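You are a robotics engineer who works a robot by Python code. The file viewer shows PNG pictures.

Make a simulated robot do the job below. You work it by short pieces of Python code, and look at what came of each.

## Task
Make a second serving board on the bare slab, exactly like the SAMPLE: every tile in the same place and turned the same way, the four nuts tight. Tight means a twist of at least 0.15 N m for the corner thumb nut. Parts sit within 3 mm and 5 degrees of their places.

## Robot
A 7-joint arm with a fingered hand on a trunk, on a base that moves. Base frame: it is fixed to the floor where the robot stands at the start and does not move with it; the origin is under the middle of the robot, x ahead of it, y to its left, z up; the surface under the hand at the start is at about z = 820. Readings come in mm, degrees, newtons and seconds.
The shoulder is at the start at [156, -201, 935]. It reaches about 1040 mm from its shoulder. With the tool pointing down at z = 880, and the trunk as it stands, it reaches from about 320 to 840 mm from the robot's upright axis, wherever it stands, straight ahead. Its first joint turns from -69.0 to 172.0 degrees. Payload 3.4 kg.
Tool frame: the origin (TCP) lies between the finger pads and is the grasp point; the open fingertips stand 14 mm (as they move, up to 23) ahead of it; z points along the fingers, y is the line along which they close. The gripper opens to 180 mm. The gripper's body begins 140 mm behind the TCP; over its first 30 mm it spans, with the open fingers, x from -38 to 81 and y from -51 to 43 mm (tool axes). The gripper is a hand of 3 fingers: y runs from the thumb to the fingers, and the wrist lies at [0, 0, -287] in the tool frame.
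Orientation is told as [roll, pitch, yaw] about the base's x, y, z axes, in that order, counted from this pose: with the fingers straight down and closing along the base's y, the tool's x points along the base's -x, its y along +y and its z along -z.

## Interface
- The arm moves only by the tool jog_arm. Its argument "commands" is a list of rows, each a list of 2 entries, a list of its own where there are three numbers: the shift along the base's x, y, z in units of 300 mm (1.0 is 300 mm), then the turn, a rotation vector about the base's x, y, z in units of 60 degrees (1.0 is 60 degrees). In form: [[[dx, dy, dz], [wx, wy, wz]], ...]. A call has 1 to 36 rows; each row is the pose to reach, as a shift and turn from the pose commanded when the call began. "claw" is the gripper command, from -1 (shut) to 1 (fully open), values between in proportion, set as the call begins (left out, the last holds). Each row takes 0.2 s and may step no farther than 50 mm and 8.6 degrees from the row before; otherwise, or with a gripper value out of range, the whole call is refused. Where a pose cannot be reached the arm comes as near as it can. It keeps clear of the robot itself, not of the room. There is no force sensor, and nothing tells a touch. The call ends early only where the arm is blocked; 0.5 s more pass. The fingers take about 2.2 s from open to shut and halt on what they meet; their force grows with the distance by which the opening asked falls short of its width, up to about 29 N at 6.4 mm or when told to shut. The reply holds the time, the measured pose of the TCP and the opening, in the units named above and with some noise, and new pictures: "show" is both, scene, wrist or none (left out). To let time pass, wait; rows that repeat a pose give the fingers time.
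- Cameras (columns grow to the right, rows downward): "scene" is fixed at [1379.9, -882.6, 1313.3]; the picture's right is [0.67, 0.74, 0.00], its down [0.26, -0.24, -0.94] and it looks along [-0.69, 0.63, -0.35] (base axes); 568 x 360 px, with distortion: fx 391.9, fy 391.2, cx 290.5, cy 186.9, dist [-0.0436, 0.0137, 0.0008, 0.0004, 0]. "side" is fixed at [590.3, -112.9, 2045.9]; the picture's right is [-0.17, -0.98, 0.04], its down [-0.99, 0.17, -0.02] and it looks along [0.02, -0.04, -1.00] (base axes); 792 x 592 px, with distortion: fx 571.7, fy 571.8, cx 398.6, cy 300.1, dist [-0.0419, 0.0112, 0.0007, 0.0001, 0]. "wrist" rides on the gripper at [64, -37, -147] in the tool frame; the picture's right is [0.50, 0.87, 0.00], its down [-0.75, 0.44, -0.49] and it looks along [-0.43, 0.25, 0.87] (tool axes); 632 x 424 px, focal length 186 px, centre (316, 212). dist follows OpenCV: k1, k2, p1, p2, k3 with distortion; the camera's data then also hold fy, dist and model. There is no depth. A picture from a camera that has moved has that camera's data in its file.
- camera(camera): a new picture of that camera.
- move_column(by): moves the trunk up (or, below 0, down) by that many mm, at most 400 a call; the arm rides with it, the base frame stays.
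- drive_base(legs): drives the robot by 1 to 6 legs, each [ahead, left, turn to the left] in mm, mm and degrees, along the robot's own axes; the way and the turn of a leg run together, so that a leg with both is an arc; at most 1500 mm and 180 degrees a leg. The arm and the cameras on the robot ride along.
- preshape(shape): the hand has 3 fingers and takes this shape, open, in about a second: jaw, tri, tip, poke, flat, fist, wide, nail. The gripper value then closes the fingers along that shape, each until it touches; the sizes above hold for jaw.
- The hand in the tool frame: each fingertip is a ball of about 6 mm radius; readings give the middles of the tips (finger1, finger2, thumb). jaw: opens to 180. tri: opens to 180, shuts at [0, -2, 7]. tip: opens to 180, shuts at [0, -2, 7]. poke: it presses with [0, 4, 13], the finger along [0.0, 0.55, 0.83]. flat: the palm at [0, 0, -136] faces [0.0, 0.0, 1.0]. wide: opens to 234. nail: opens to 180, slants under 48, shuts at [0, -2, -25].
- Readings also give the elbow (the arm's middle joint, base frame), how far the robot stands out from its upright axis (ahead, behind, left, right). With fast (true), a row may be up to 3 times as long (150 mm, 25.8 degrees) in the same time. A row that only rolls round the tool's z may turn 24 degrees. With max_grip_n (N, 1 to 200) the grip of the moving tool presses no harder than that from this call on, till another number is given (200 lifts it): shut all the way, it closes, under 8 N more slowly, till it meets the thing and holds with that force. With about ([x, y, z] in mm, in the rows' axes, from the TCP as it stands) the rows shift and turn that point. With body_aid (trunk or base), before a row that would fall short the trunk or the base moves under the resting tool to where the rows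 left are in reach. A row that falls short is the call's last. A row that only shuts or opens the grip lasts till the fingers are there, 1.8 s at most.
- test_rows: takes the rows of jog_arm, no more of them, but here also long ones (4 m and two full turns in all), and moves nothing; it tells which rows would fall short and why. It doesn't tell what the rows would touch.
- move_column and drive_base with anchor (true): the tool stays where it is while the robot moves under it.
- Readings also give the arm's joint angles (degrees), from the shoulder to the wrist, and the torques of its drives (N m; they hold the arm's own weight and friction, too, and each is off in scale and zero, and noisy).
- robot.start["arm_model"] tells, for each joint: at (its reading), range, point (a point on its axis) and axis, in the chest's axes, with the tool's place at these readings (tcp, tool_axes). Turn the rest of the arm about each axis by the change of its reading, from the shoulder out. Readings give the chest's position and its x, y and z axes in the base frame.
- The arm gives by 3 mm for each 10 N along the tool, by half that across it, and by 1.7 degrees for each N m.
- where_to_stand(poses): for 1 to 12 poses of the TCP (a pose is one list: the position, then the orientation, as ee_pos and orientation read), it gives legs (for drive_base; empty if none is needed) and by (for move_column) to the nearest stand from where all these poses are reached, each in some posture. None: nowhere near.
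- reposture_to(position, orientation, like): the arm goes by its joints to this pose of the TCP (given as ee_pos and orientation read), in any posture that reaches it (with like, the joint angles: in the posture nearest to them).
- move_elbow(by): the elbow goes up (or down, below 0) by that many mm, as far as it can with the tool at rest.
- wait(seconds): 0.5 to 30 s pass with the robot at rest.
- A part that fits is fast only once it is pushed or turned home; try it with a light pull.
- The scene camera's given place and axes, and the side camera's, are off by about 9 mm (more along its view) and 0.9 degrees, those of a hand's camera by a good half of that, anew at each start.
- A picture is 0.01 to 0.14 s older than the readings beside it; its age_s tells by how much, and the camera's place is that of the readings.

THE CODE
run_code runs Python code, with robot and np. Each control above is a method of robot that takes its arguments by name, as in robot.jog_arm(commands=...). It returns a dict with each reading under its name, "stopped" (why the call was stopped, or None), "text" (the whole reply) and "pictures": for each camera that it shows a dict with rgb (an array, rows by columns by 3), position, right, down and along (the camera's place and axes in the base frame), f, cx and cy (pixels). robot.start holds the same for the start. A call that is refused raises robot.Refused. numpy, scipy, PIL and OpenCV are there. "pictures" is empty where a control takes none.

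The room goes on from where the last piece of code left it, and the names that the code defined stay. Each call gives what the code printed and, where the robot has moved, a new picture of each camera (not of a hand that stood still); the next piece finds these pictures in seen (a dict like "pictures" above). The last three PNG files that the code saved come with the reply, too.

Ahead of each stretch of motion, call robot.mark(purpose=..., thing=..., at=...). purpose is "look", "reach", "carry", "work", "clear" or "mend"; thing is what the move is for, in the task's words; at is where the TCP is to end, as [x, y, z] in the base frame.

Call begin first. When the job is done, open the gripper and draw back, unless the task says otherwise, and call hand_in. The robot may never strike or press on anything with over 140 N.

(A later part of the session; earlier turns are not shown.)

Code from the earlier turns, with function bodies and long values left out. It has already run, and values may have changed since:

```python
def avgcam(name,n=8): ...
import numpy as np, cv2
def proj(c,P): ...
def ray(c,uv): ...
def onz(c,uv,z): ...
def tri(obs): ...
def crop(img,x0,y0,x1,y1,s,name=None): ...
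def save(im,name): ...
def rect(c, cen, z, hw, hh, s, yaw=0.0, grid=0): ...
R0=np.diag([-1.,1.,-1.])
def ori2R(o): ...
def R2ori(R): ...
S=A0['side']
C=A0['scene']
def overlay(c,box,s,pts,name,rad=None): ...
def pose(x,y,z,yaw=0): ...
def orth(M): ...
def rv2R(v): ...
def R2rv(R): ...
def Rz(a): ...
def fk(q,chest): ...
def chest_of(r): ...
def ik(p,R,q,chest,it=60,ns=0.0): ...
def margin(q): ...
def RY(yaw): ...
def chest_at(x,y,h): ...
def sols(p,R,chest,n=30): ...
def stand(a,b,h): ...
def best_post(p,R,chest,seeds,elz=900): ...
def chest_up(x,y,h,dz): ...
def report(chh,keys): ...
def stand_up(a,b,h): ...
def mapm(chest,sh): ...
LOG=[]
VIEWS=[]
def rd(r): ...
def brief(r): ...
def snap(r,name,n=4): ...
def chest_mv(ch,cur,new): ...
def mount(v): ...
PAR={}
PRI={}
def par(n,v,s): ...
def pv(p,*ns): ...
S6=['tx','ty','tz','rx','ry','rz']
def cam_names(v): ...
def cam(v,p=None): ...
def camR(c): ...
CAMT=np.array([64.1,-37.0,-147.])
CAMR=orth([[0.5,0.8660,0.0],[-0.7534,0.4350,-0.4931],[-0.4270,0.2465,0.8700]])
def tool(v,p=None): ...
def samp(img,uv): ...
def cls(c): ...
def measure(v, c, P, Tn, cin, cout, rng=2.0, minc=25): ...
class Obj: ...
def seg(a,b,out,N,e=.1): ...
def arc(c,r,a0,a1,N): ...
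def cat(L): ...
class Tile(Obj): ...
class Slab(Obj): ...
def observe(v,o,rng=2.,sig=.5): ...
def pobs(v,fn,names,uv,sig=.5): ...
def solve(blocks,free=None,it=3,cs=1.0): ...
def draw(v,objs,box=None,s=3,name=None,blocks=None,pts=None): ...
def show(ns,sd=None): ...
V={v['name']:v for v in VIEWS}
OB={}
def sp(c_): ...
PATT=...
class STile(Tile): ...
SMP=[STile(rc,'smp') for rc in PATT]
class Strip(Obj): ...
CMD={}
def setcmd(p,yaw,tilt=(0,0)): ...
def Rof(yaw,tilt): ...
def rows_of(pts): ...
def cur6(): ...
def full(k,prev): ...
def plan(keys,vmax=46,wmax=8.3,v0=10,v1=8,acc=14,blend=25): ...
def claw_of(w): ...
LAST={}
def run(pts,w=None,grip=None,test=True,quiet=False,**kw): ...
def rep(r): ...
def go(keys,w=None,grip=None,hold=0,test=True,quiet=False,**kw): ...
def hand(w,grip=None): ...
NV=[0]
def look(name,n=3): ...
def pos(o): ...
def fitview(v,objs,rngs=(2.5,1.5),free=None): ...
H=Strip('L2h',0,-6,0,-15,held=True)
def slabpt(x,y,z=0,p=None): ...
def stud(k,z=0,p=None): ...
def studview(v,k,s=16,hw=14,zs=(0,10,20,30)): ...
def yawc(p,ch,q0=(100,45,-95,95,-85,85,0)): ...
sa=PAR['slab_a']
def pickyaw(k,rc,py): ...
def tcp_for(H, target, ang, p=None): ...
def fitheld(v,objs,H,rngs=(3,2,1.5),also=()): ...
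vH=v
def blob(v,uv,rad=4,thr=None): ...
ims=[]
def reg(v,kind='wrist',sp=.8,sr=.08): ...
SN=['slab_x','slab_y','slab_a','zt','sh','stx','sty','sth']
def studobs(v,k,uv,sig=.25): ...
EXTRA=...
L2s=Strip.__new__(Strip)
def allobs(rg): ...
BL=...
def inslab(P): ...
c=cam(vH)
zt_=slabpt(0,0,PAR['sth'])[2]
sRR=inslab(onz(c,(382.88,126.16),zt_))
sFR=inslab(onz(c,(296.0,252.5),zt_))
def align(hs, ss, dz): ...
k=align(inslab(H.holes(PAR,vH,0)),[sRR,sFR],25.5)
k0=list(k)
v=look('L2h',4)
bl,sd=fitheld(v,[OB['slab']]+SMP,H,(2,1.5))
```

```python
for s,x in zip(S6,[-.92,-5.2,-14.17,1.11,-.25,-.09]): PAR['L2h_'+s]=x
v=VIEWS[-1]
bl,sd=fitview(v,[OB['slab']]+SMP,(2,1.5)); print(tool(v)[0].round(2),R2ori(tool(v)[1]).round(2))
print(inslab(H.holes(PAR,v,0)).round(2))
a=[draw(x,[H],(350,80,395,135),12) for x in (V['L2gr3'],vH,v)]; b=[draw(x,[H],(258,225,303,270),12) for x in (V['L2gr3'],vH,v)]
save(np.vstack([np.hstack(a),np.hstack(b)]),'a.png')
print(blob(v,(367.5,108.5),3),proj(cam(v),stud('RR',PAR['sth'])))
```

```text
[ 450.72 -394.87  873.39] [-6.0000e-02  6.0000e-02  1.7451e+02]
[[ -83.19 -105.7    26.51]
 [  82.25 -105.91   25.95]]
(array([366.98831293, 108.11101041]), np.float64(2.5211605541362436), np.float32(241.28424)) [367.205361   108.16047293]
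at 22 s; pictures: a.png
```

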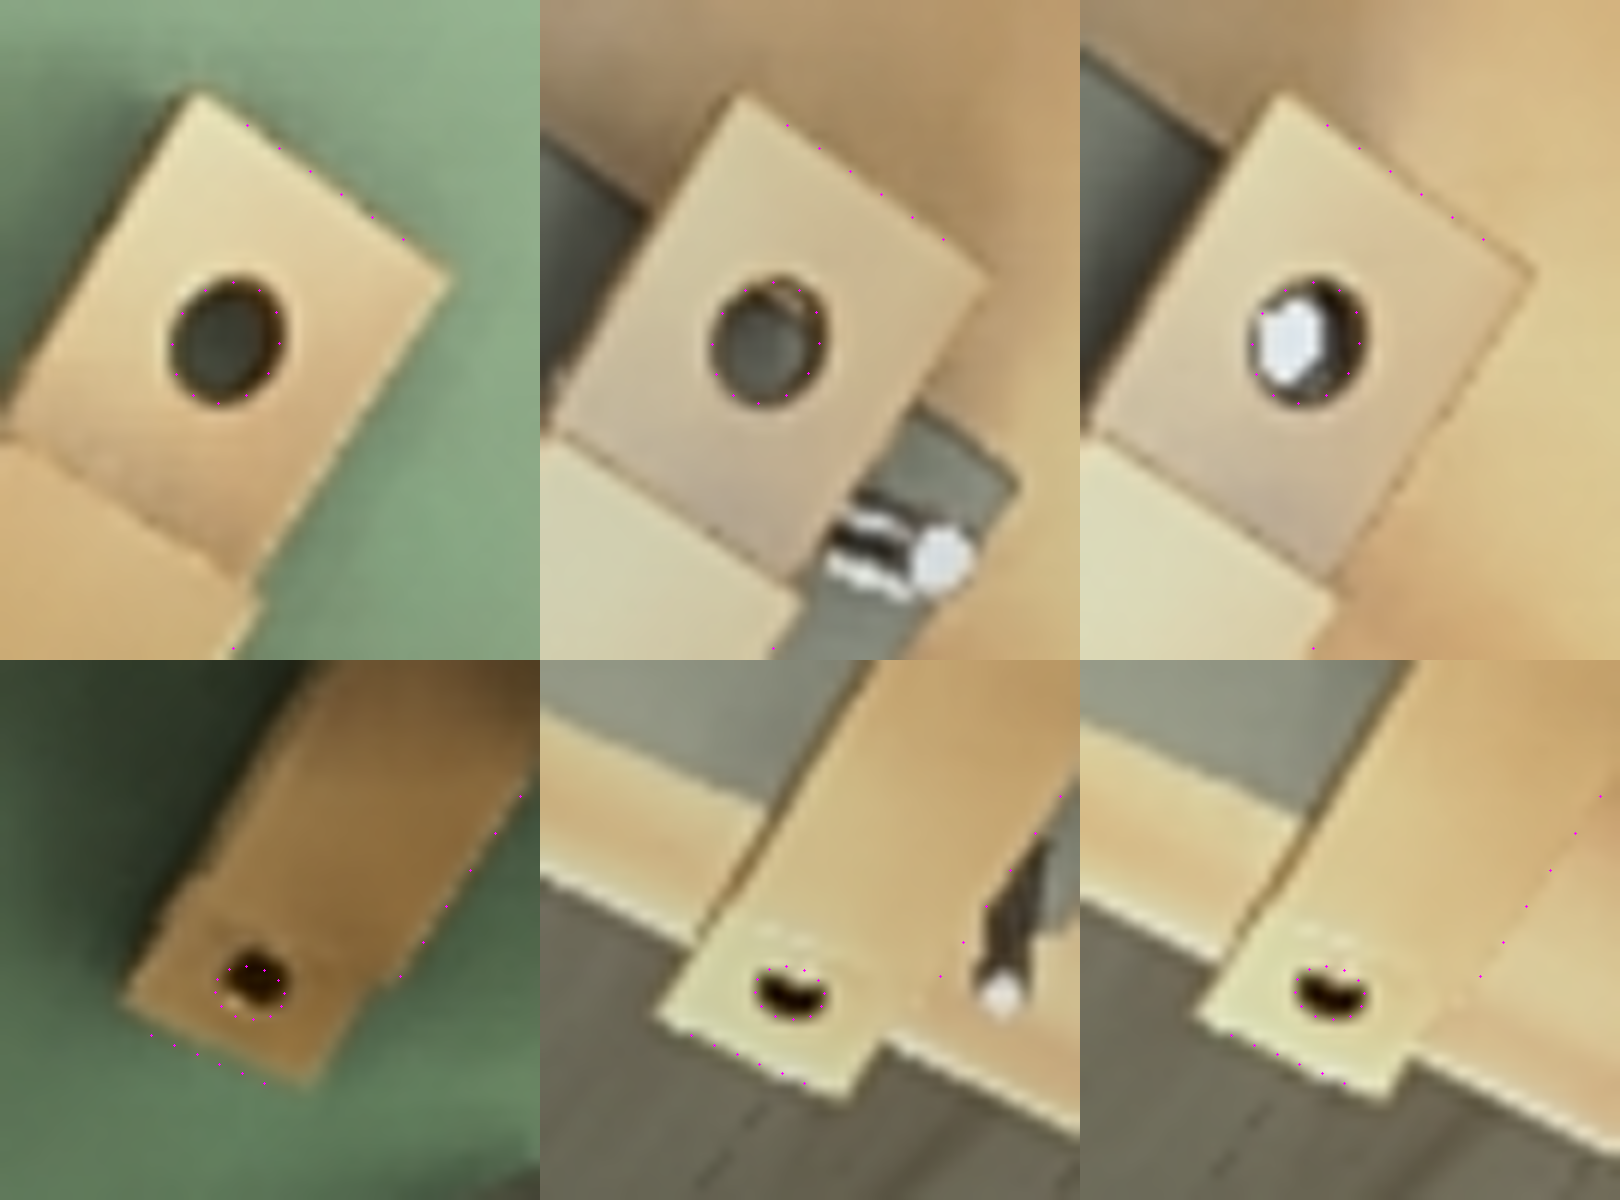

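```python
lib5=r'''
def _pose(s,p,v):
    n=s.n
    if s.held:
        tp,tR=tool(v.get('tv',v),p); d=pv(p,*[n+'_'+k for k in S6])
        Rl=R0@Rz(d[5])@rv2R(np.radians([d[3],d[4],0]))
        return tp+tR@(R0@d[:3]),tR@Rl
    return np.array([p[n+'_x'],p[n+'_y'],sum(p[z] for z in s.zs)]),Rz(p[n+'_a'])
Obj.pose=_pose
def cam_names(v):
    if v['kind']=='wrist': return ['m_'+s for s in S6]+[v['name']+'_'+s for s in S6]
    return [v['kind']+'_'+s for s in S6]+([v['tv']['name']+'_'+s for s in S6] if 'tv' in v else [])
def _slocal(s,p):
    a=p[s.shape[0]]/2;hh=p[s.shape[1]]/2;b=p['w']/2;h=p['h'];m=a-p['lap'];L=[]
    zt=h if s.dark else h/2
    for sg in(1,-1): L.append(arc([sg*hh,0,zt],p['hr'],0,337.5,16))
    top=[];bot=[]
    for sg in(1,-1):
        top.append(seg([-m,sg*b,h],[m,sg*b,h],[0,sg,0],30,.02)); bot.append(seg([-m,sg*b,0],[m,sg*b,0],[0,sg,0],30,.02))
        top.append(seg([sg*a,-b,zt],[sg*a,b,zt],[sg,0,0],8,.15)); bot.append(seg([sg*a,-b,zt-h/2],[sg*a,b,zt-h/2],[sg,0,0],8,.15))
        for e in(1,-1):
            top.append(seg([e*m,sg*b,zt],[e*a,sg*b,zt],[0,sg,0],6,.25)); bot.append(seg([e*m,sg*b,zt-h/2],[e*a,sg*b,zt-h/2],[0,sg,0],6,.25))
    return cat(L+top+bot)
def _sselect(s,p,v,c):
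    P,O,Tt=s.world(p,v); a=slice(32,132); b=slice(132,232)
    near=((c['position']-P[a])*O[a]).sum(1)>0
    d=proj(c,P[b])-proj(c,P[a]); tg=proj(c,P[a]+Tt[a])-proj(c,P[a]); tg/=np.linalg.norm(tg,axis=1)[:,None]
    wd=abs(d[:,0]*tg[:,1]-d[:,1]*tg[:,0])
    hr=np.linalg.norm(proj(c,P[:32]+O[:32]*p['hr'])-proj(c,P[:32]),axis=1)
    dv=P[:32]-c['position']; dv/=np.linalg.norm(dv,axis=1)[:,None]
    far=(dv*O[:32]).sum(1)>-.05
    ok=np.r_[(hr>1.5)&far,~near|(wd>2.5),near&(wd>2.5)]
    k='dw' if s.dark else 'wood'
    return ok,['notf']*32+[k]*100+['notf']*100,[k]*32+['notf']*200
Strip.local=_slocal; Strip.select=_sselect
def fixed(vw=None,n=3):
    out=[]
    for k in('side','scene'):
        x=avgcam(k,n); NV[0]+=1; x['name']=k+str(NV[0]); reg(x,k)
        if vw is not None: x['tv']=vw
        out.append(x)
    return out
def around(v,P,hw):
    u=proj(cam(v),np.array(P,float)); return (u[0]-hw,u[1]-hw,u[0]+hw,u[1]+hw)
'''
open('lib5.py','w').write(lib5); exec(lib5)
v=VIEWS[-1]; s1,c1=fixed(v)
fr=lambda n:n.startswith(('L2h_',v['name']+'_'))
for rg in (1.5,1.2,1.2):
    bl=[observe(x,o,rg) for x,o in [(v,H),(s1,H),(c1,H),(v,OB['slab'])]+[(v,o) for o in SMP]]+[studobs(v,'RR',(366.99,108.11),.3)]
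    sd=solve(bl,fr)
show(['L2h_'+s for s in S6],sd); print(inslab(H.holes(PAR,v,0)).round(2), tool(v)[0].round(2))
draw(v,[H],(260,80,400,270),6,'a.png',bl); draw(s1,[H],(500,300,550,410),9,'b.png',bl); draw(c1,[H],(168,190,222,240),14,'c.png',bl);
```

```text
L2h_tx=-0.83(0.12)  L2h_ty=-4.94(0.21)  L2h_tz=-13.96(0.29)  L2h_rx=4.29(1.35)  L2h_ry=-0.49(0.33)  L2h_rz=-0.25(0.11)
[[ -83.26 -105.74   27.09]
 [  82.18 -106.47   25.82]] [ 450.73 -394.91  873.4 ]
at 22 s; pictures: a.png, b.png, c.png
```

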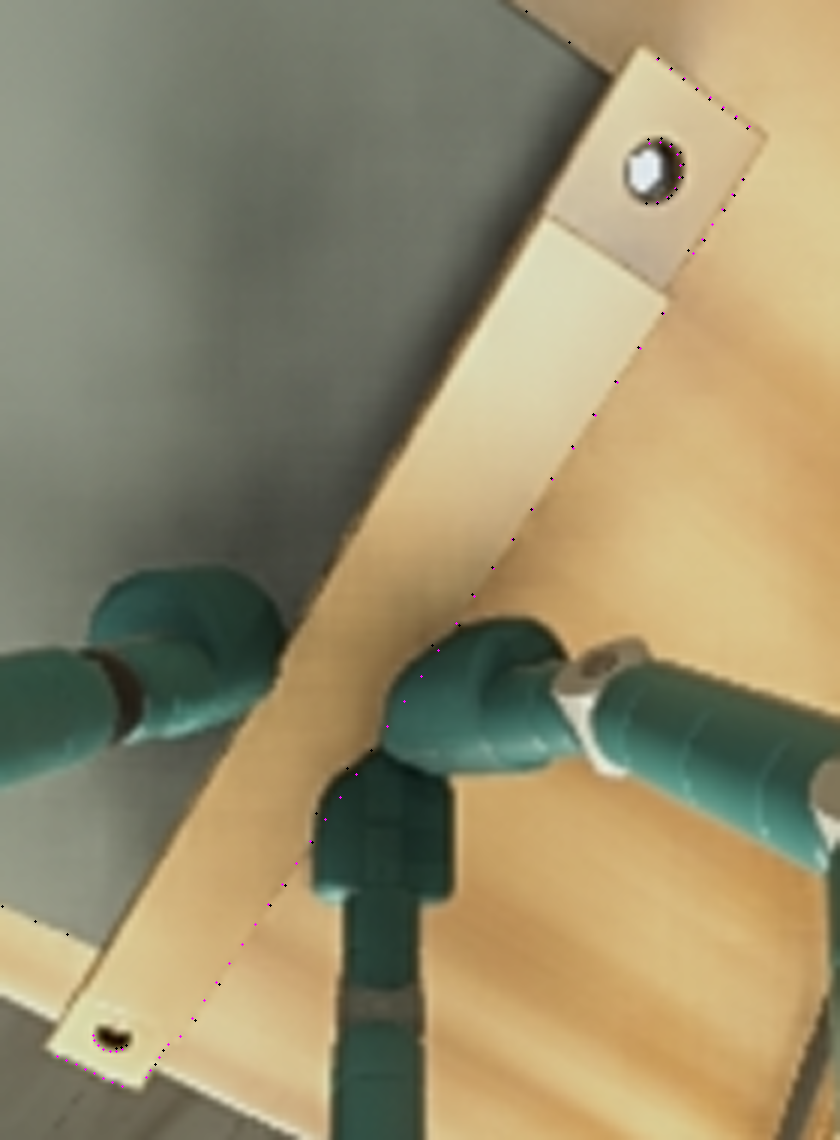

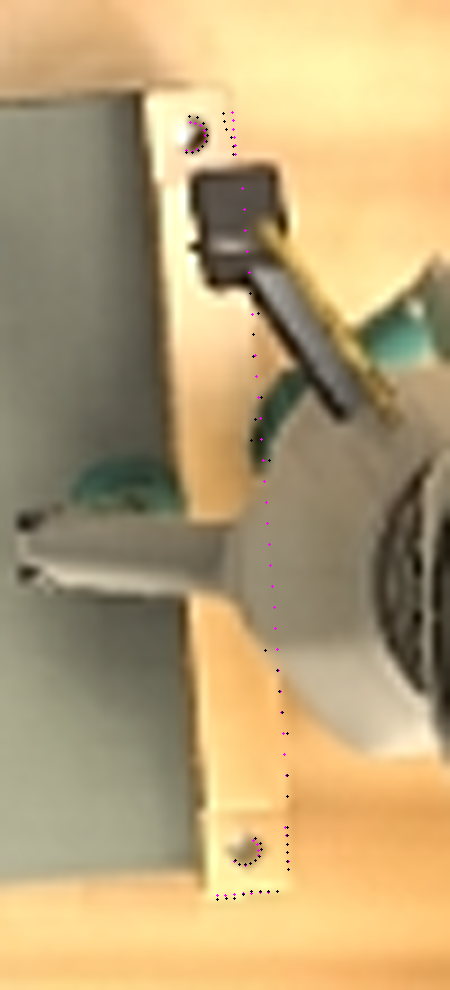

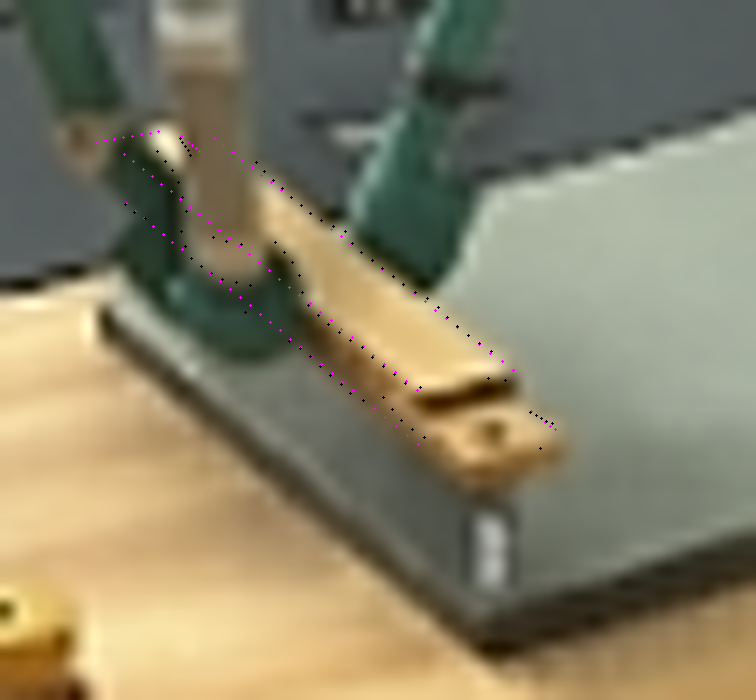

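```python
for x in LOG[-4:]: print(x['fingertips'],x['width'])
def unwrap(v,H,x0,x1,y0,y1,z,s=10):
    o,R=H.pose(PAR,v); X,Y=np.meshgrid(np.arange(x0,x1,1/s),np.arange(y0,y1,1/s))
    P=np.stack([X,Y,np.full(X.shape,z)],-1)@R.T+o; uv=proj(cam(v),P).astype(np.float32)
    return cv2.remap(v['rgb'],uv[...,0],uv[...,1],cv2.INTER_CUBIC)
ims=[unwrap(x,H,-100,100,-20,20,PAR['h'],8) for x in (V['L2gr3'],vH,VIEWS[-1])]
save(np.vstack(ims),'a.png')
for im in ims: print(im[40:110:3,250:550].mean(1)[:,0].round(0)); print(im[40:110:3,1100:1300].mean(1)[:,0].round(0))
```

```text
[[28.5, 17.0, 8.4], [-30.0, 16.1, 8.1], [0.0, -34.7, 6.9]] 55.2
[[10.4, 10.2, 6.0], [-10.3, 9.6, 5.7], [0.2, -19.2, 7.2]] 23.6
[[5.1, 8.6, 4.2], [-4.9, 9.2, 4.7], [0.9, -18.2, 6.9]] 22.2
[[5.1, 8.6, 4.2], [-4.9, 9.2, 4.7], [0.9, -18.2, 6.9]] 22.2
[ 63.  61.  60.  58.  56.  54.  53.  52.  53.  57.  64.  73.  82.  95.
 119. 151. 177. 189. 190. 188. 187. 187. 187. 187.]
[ 40.  39.  38.  38.  37.  35.  34.  33.  36.  43.  56.  72.  86.  96.
 105. 113. 122. 128. 132. 133. 132. 131. 131. 131.]
[ 78.  75.  73.  71.  70.  68.  67.  66.  65.  67.  73.  85.  99. 116.
 145. 180. 205. 214. 212. 209. 207. 206. 206. 206.]
[140. 140. 139. 139. 139. 139. 139. 140. 142. 143. 139. 131. 121. 117.
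 126. 150. 177. 198. 206. 207. 205. 203. 202. 201.]
[ 82.  79.  75.  73.  70.  68.  66.  64.  63.  64.  71.  83.  99. 120.
 153. 191. 218. 226. 223. 220. 217. 217. 217. 217.]
[140. 139. 138. 138. 138. 137. 137. 138. 139. 139. 137. 130. 122. 121.
 135. 161. 190. 210. 218. 219. 216. 214. 213. 213.]
at 22 s; pictures: a.png
```

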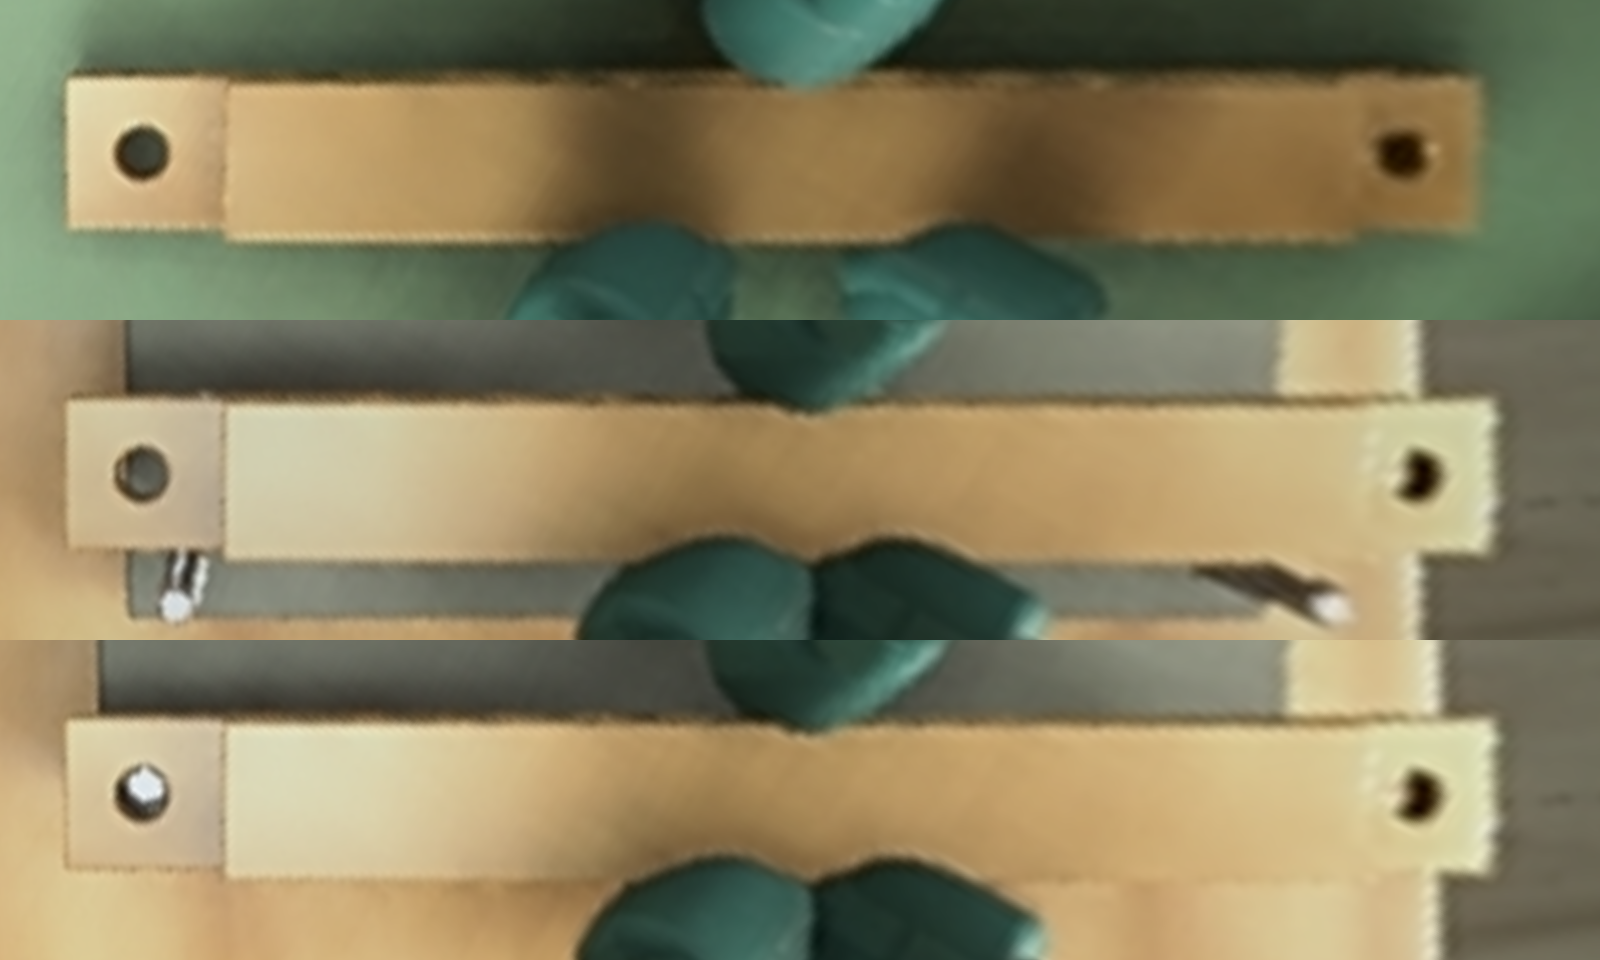

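```python
p=CMD['p']+Rz(PAR['slab_a'])@[.4,-.7,0]; yw=CMD['yaw']+.18
pts=[np.r_[p[0],p[1],p[2]-dz,yw,0,0] for dz in (0.5,2,3.5,5,6.5,8.5,11,14)]
r=run(pts); print(r['fingertips'])
v=look('L2h',3)
bl,sd=fitview(v,[OB['slab']]+SMP,(2,1.5)); print(tool(v)[0].round(2),R2ori(tool(v)[1]).round(2))
print(inslab(H.holes(PAR,v,0)).round(2))
draw(v,[H],(260,80,400,270),6,'a.png');
```

```text
t 24.2 cmd [ 451.2 -394.9  859.5  174.6    0.     0. ] err [ 0.8  0.5 -0.3] [ 0.    0.   -0.13] w 22.0 q [ 92  86 -87  87 -91  89 -94] tau [14.87, 1.72, 8.58, 2.21, 0.98, -0.07, -0.17]
[[5.1, 8.6, 4.2], [-4.9, 9.2, 4.7], [0.9, -18.2, 6.9]]
[ 451.48 -394.86  859.84] [-5.000e-02  6.000e-02  1.745e+02]
[[ -82.52 -105.62   13.52]
 [  82.92 -106.36   12.26]]
at 24 s; pictures: scene, wrist, side, a.png
```

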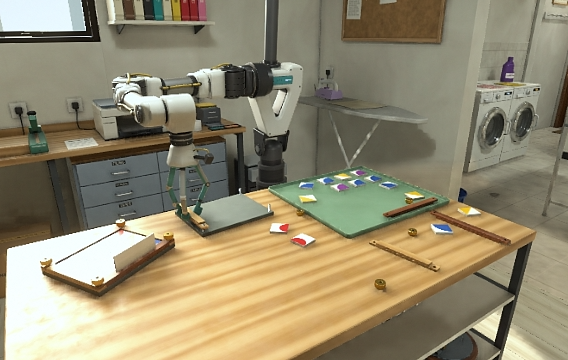

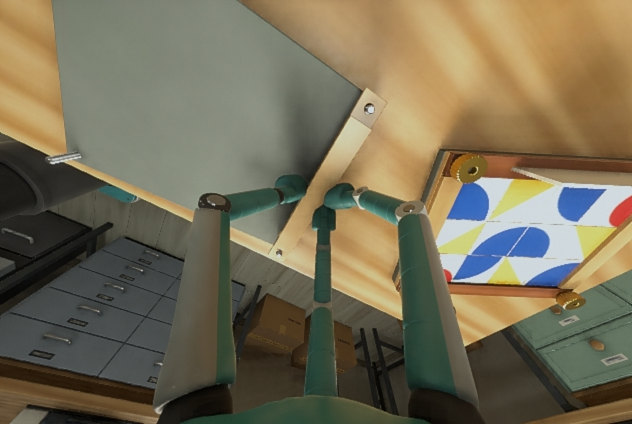

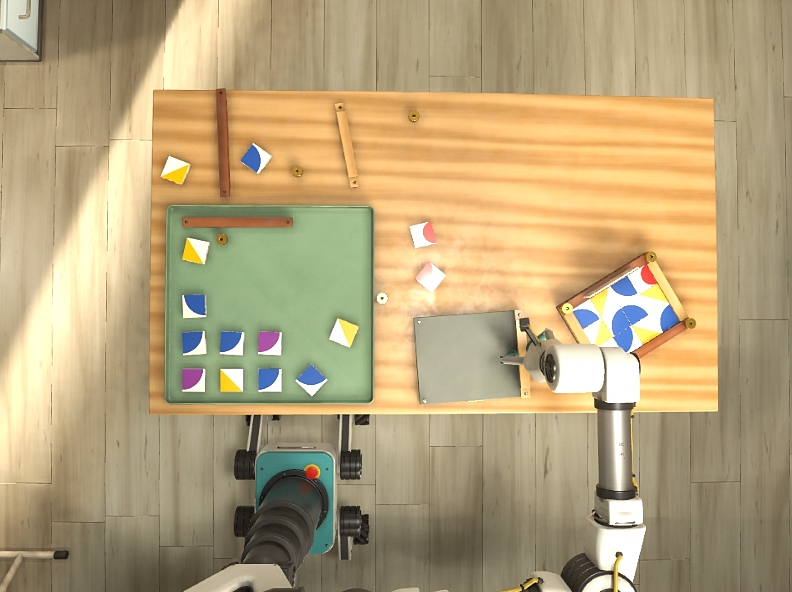

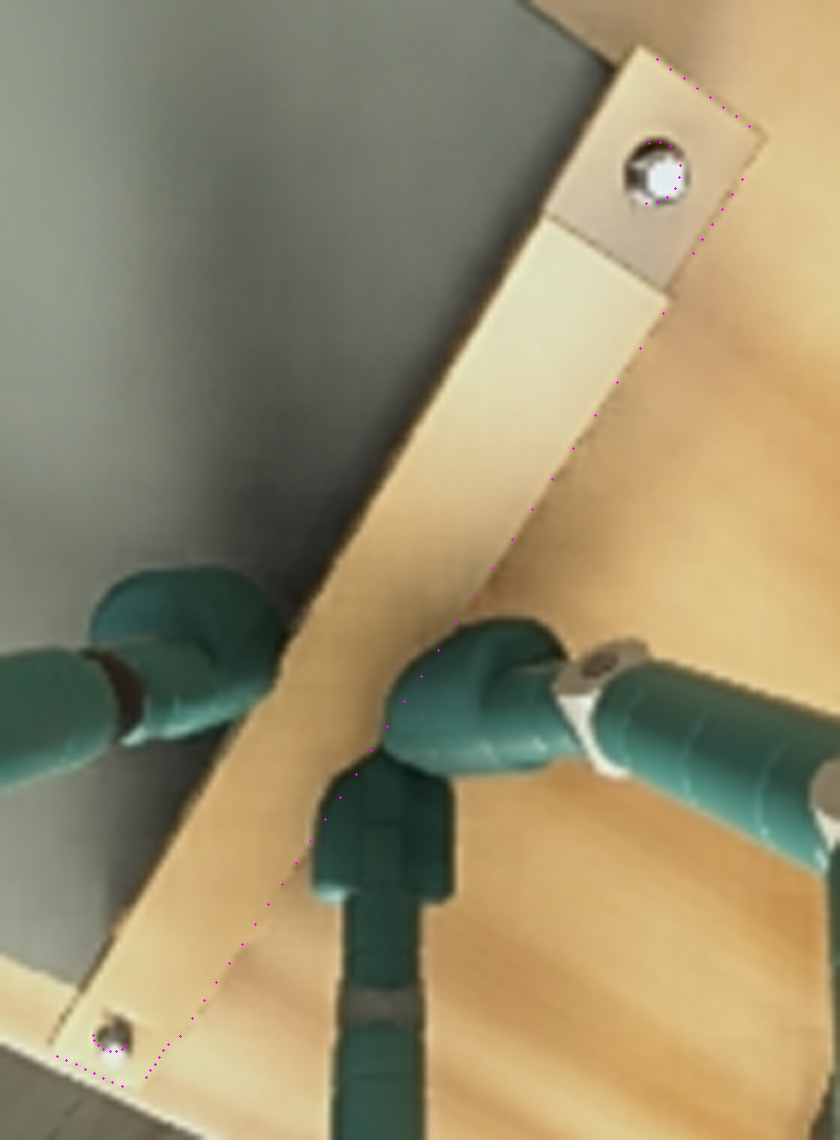

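```python
p=CMD['p'].copy(); yw=CMD['yaw']
r=run([np.r_[p[0],p[1]-.15,p[2]-dz,yw,0,0] for dz in (4,8,11,12.9)])
robot.mark(purpose='clear',thing='light strip',at=[float(p[0]),float(p[1]),890.])
r=hand(48)
v=look('L2rel',3)
c_=np.array([660,140.])
a=rect(cam(V['L2pre1']),(600,180),826,170,170,3,-9.9,20); b=rect(cam(S),(600,180),826,170,170,3,-9.9,20)
save(np.hstack([a,b]),'a.png')
```

```text
t 25.3 cmd [ 451.2 -395.   846.6  174.6    0.     0. ] err [0.1 0.  1.9] [-0.01 -0.1  -0.13] w 22.0 q [ 91  86 -88  87 -91  87 -94] tau [14.06, 2.72, 7.89, 1.2, 0.75, -0.12, -0.2]
t 26.6 cmd [ 451.2 -395.   846.6  174.6    0.     0. ] err [-0.3  0.   1.8] [ 0.09 -0.11 -0.23] w 55.0 q [ 91  86 -88  87 -90  87 -94] tau [13.44, 1.8, 7.44, 1.68, 0.96, 0.06, -0.31]
[[25.7, 16.0, 6.9], [-25.2, 15.4, 6.8], [0.0, -36.1, 7.9]]
at 27 s; pictures: scene, wrist, side
```

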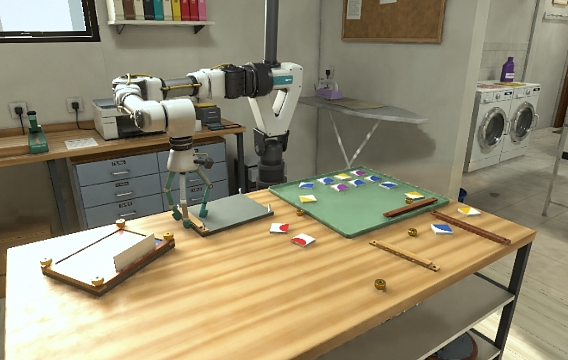

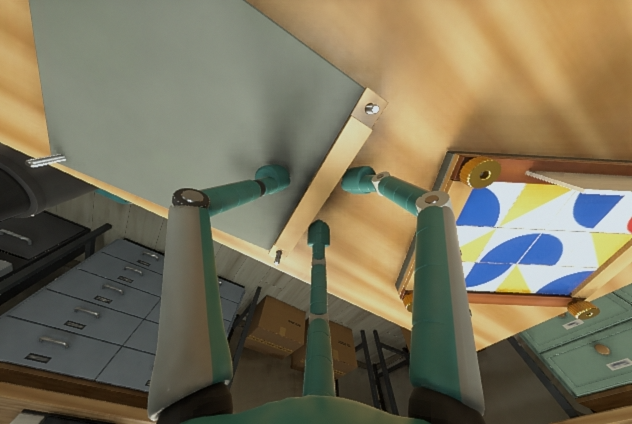

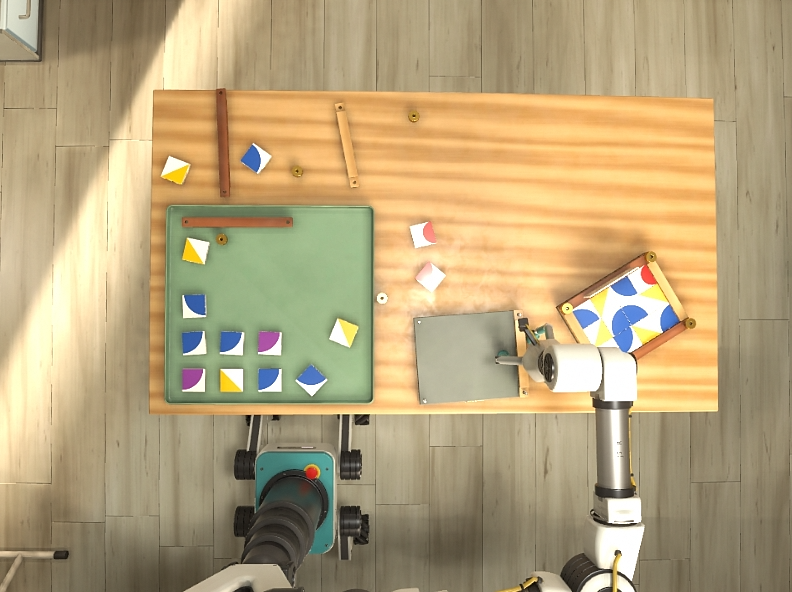

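```python
v=VIEWS[-1]
Lr=Strip('Lr',*slabpt(0,-106.9)[:2],sa+180,['zt','sh'],sig=.3)
bl,sd=fitview(v,[OB['slab'],Lr]+SMP,(2,1.5),free=lambda n:n.startswith('Lr_')); print(tool(v)[0].round(2),v['_pt'].round(2),R2ori(tool(v)[1]).round(2))
print(inslab(Lr.holes(PAR)).round(2))
save(np.hstack([a,b]),'tray.png')
draw(v,[Lr,OB['slab']],(220,60,410,275),6,'b.png',bl);
```

```text
[ 451.04 -395.24  847.53] [ 450.57 -395.17  847.6 ] [-1.9000e-01  9.0000e-02  1.7448e+02]
[[ -82.54 -106.56    5.58]
 [  82.91 -106.45    5.58]]
at 27 s; pictures: b.png
```

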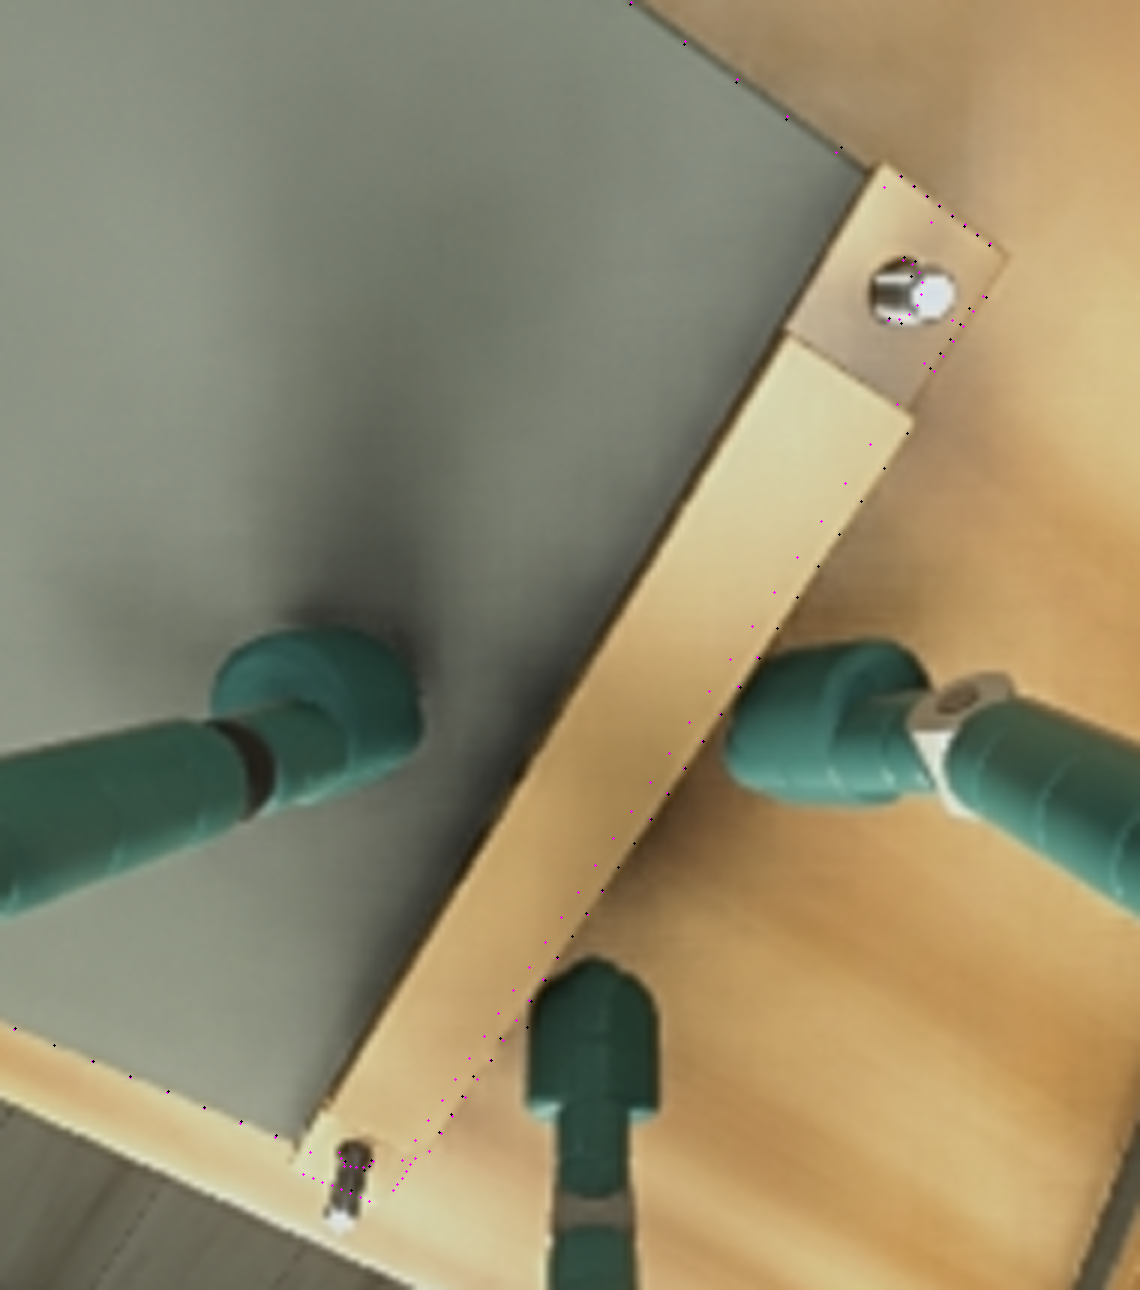

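```python
OB['Lr']=Lr
save(rect(cam(V['L2pre1']),(600,180),824,180,150,3.6,-9.9,20),'a.png'); save(rect(cam(S),(600,180),830,180,150,3.6,-9.9,20),'b.png')
```

```text
at 27 s; pictures: a.png, b.png
```

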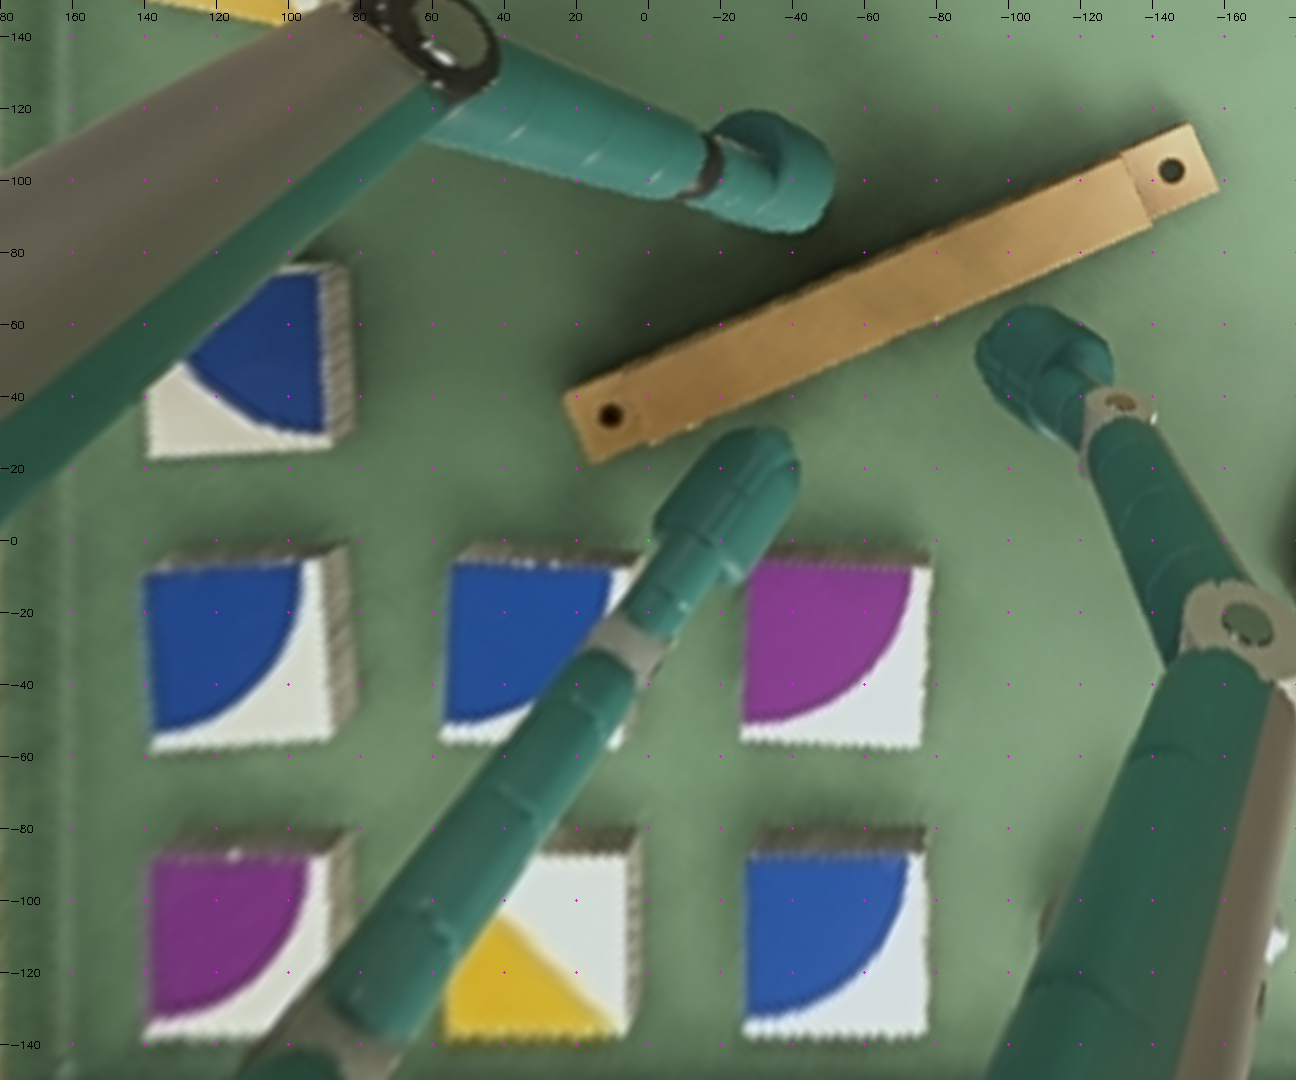

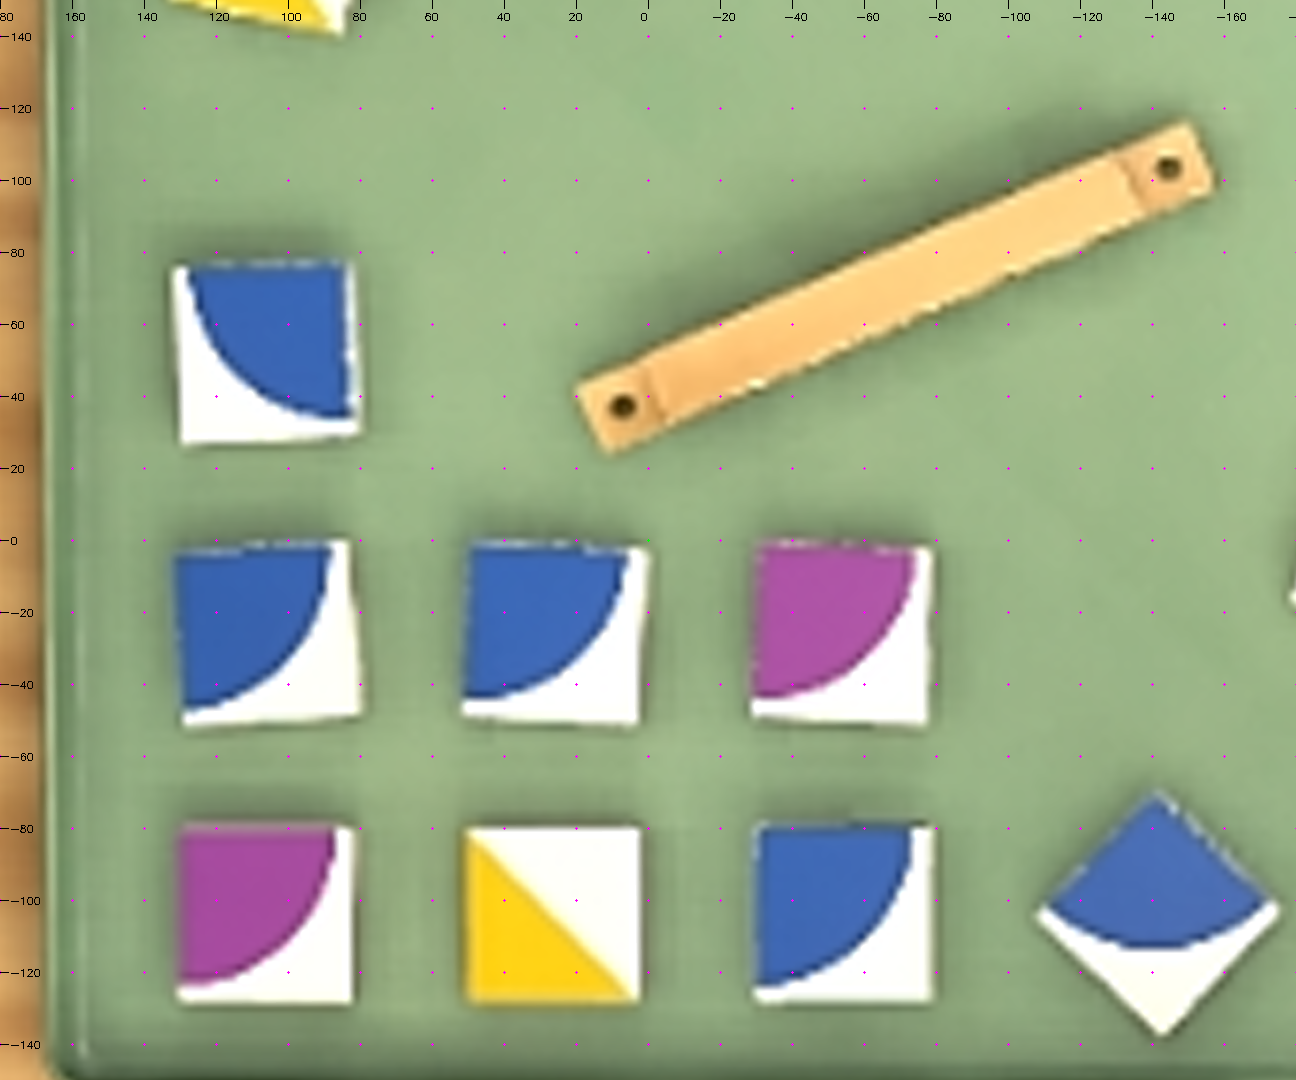

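```python
TIP=14.4
def floor_of(o): return sum(PAR[z] for z in o.zs)
def table_objs(skip=()): return [o for k,o in OB.items() if k not in skip]
def approach(k,yaw,d=2.,w=64,lift=892,h=20,name=None):
    o=OB[k]; c=pos(o)-Rz(yaw)@[0,d,0]; z=floor_of(o)+TIP+h; p=CMD['p']
    robot.mark(purpose='reach',thing=name or 'tile',at=[float(c[0]),float(c[1]),float(z-h)])
    pts=plan([[p[0],p[1],lift],[c[0],c[1],lift,yaw],[c[0],c[1],z,yaw]],v0=8,acc=12,v1=5,blend=30)
    run(pts,w=w)
    v=look(k+'pre'); return v
def refit(v,k,skip=()):
    o=OB[k]
    for s,sg in(('x',1.),('y',1.),('a',1.)): PRI[o.n+'_'+s]=(PAR[o.n+'_'+s],sg)
    old=pv(PAR,o.n+'_x',o.n+'_y',o.n+'_a')
    bl,sd=fitview(v,table_objs(skip),(2.5,1.5),free=lambda n:n.startswith(o.n+'_'))
    tp,tR=tool(v); print('tool-cmd',(tp-v['cmd'][:3]).round(2),'yaw %.2f'%((R2ori(tR)[2]-v['cmd'][3]+180)%360-180),'moved',(pv(PAR,o.n+'_x',o.n+'_y',o.n+'_a')-old).round(2),'sd z %.2f'%sd[v['name']+'_tz'],'n',sum(b['ok'].sum() for b in bl if b and b['o'] is o))
    return bl
def near(a,b,m=360): return a+m*round((b-a)/m)
sa=PAR['slab_a']; PY=sa+180
yaw=near(PY+PAR['B2_a']-(sa+PATT[(2,3)][1]),260); print(yaw)
v=approach('B2',yaw,name='blue tile'); bl=refit(v,'B2')
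print(LAST['r']['fingertips'])
draw(v,[OB['B2'],OB['B3']],(200,110,440,290),5,'a.png',bl);
```

```text
262.6170509466595
t 32.0 cmd [667.4 276.5 858.2 262.6   0.    0. ] err [ 0.   0.4 -0.7] [ 0.21  0.07 -0.32] w 64.3 q [  96    3  -92   68  -90   88 -117] tau [34.26, 0.81, 7.71, 1.88, 0.73, -0.04, -0.14]
tool-cmd [1.36 0.24 0.84] yaw -0.33 moved [ 0.02  0.1  -0.48] sd z 0.06 n 30
[[31.7, 19.2, 6.7], [-32.5, 18.6, 6.7], [0.0, -39.0, 8.6]]
at 32 s; pictures: scene, wrist, side, a.png
```

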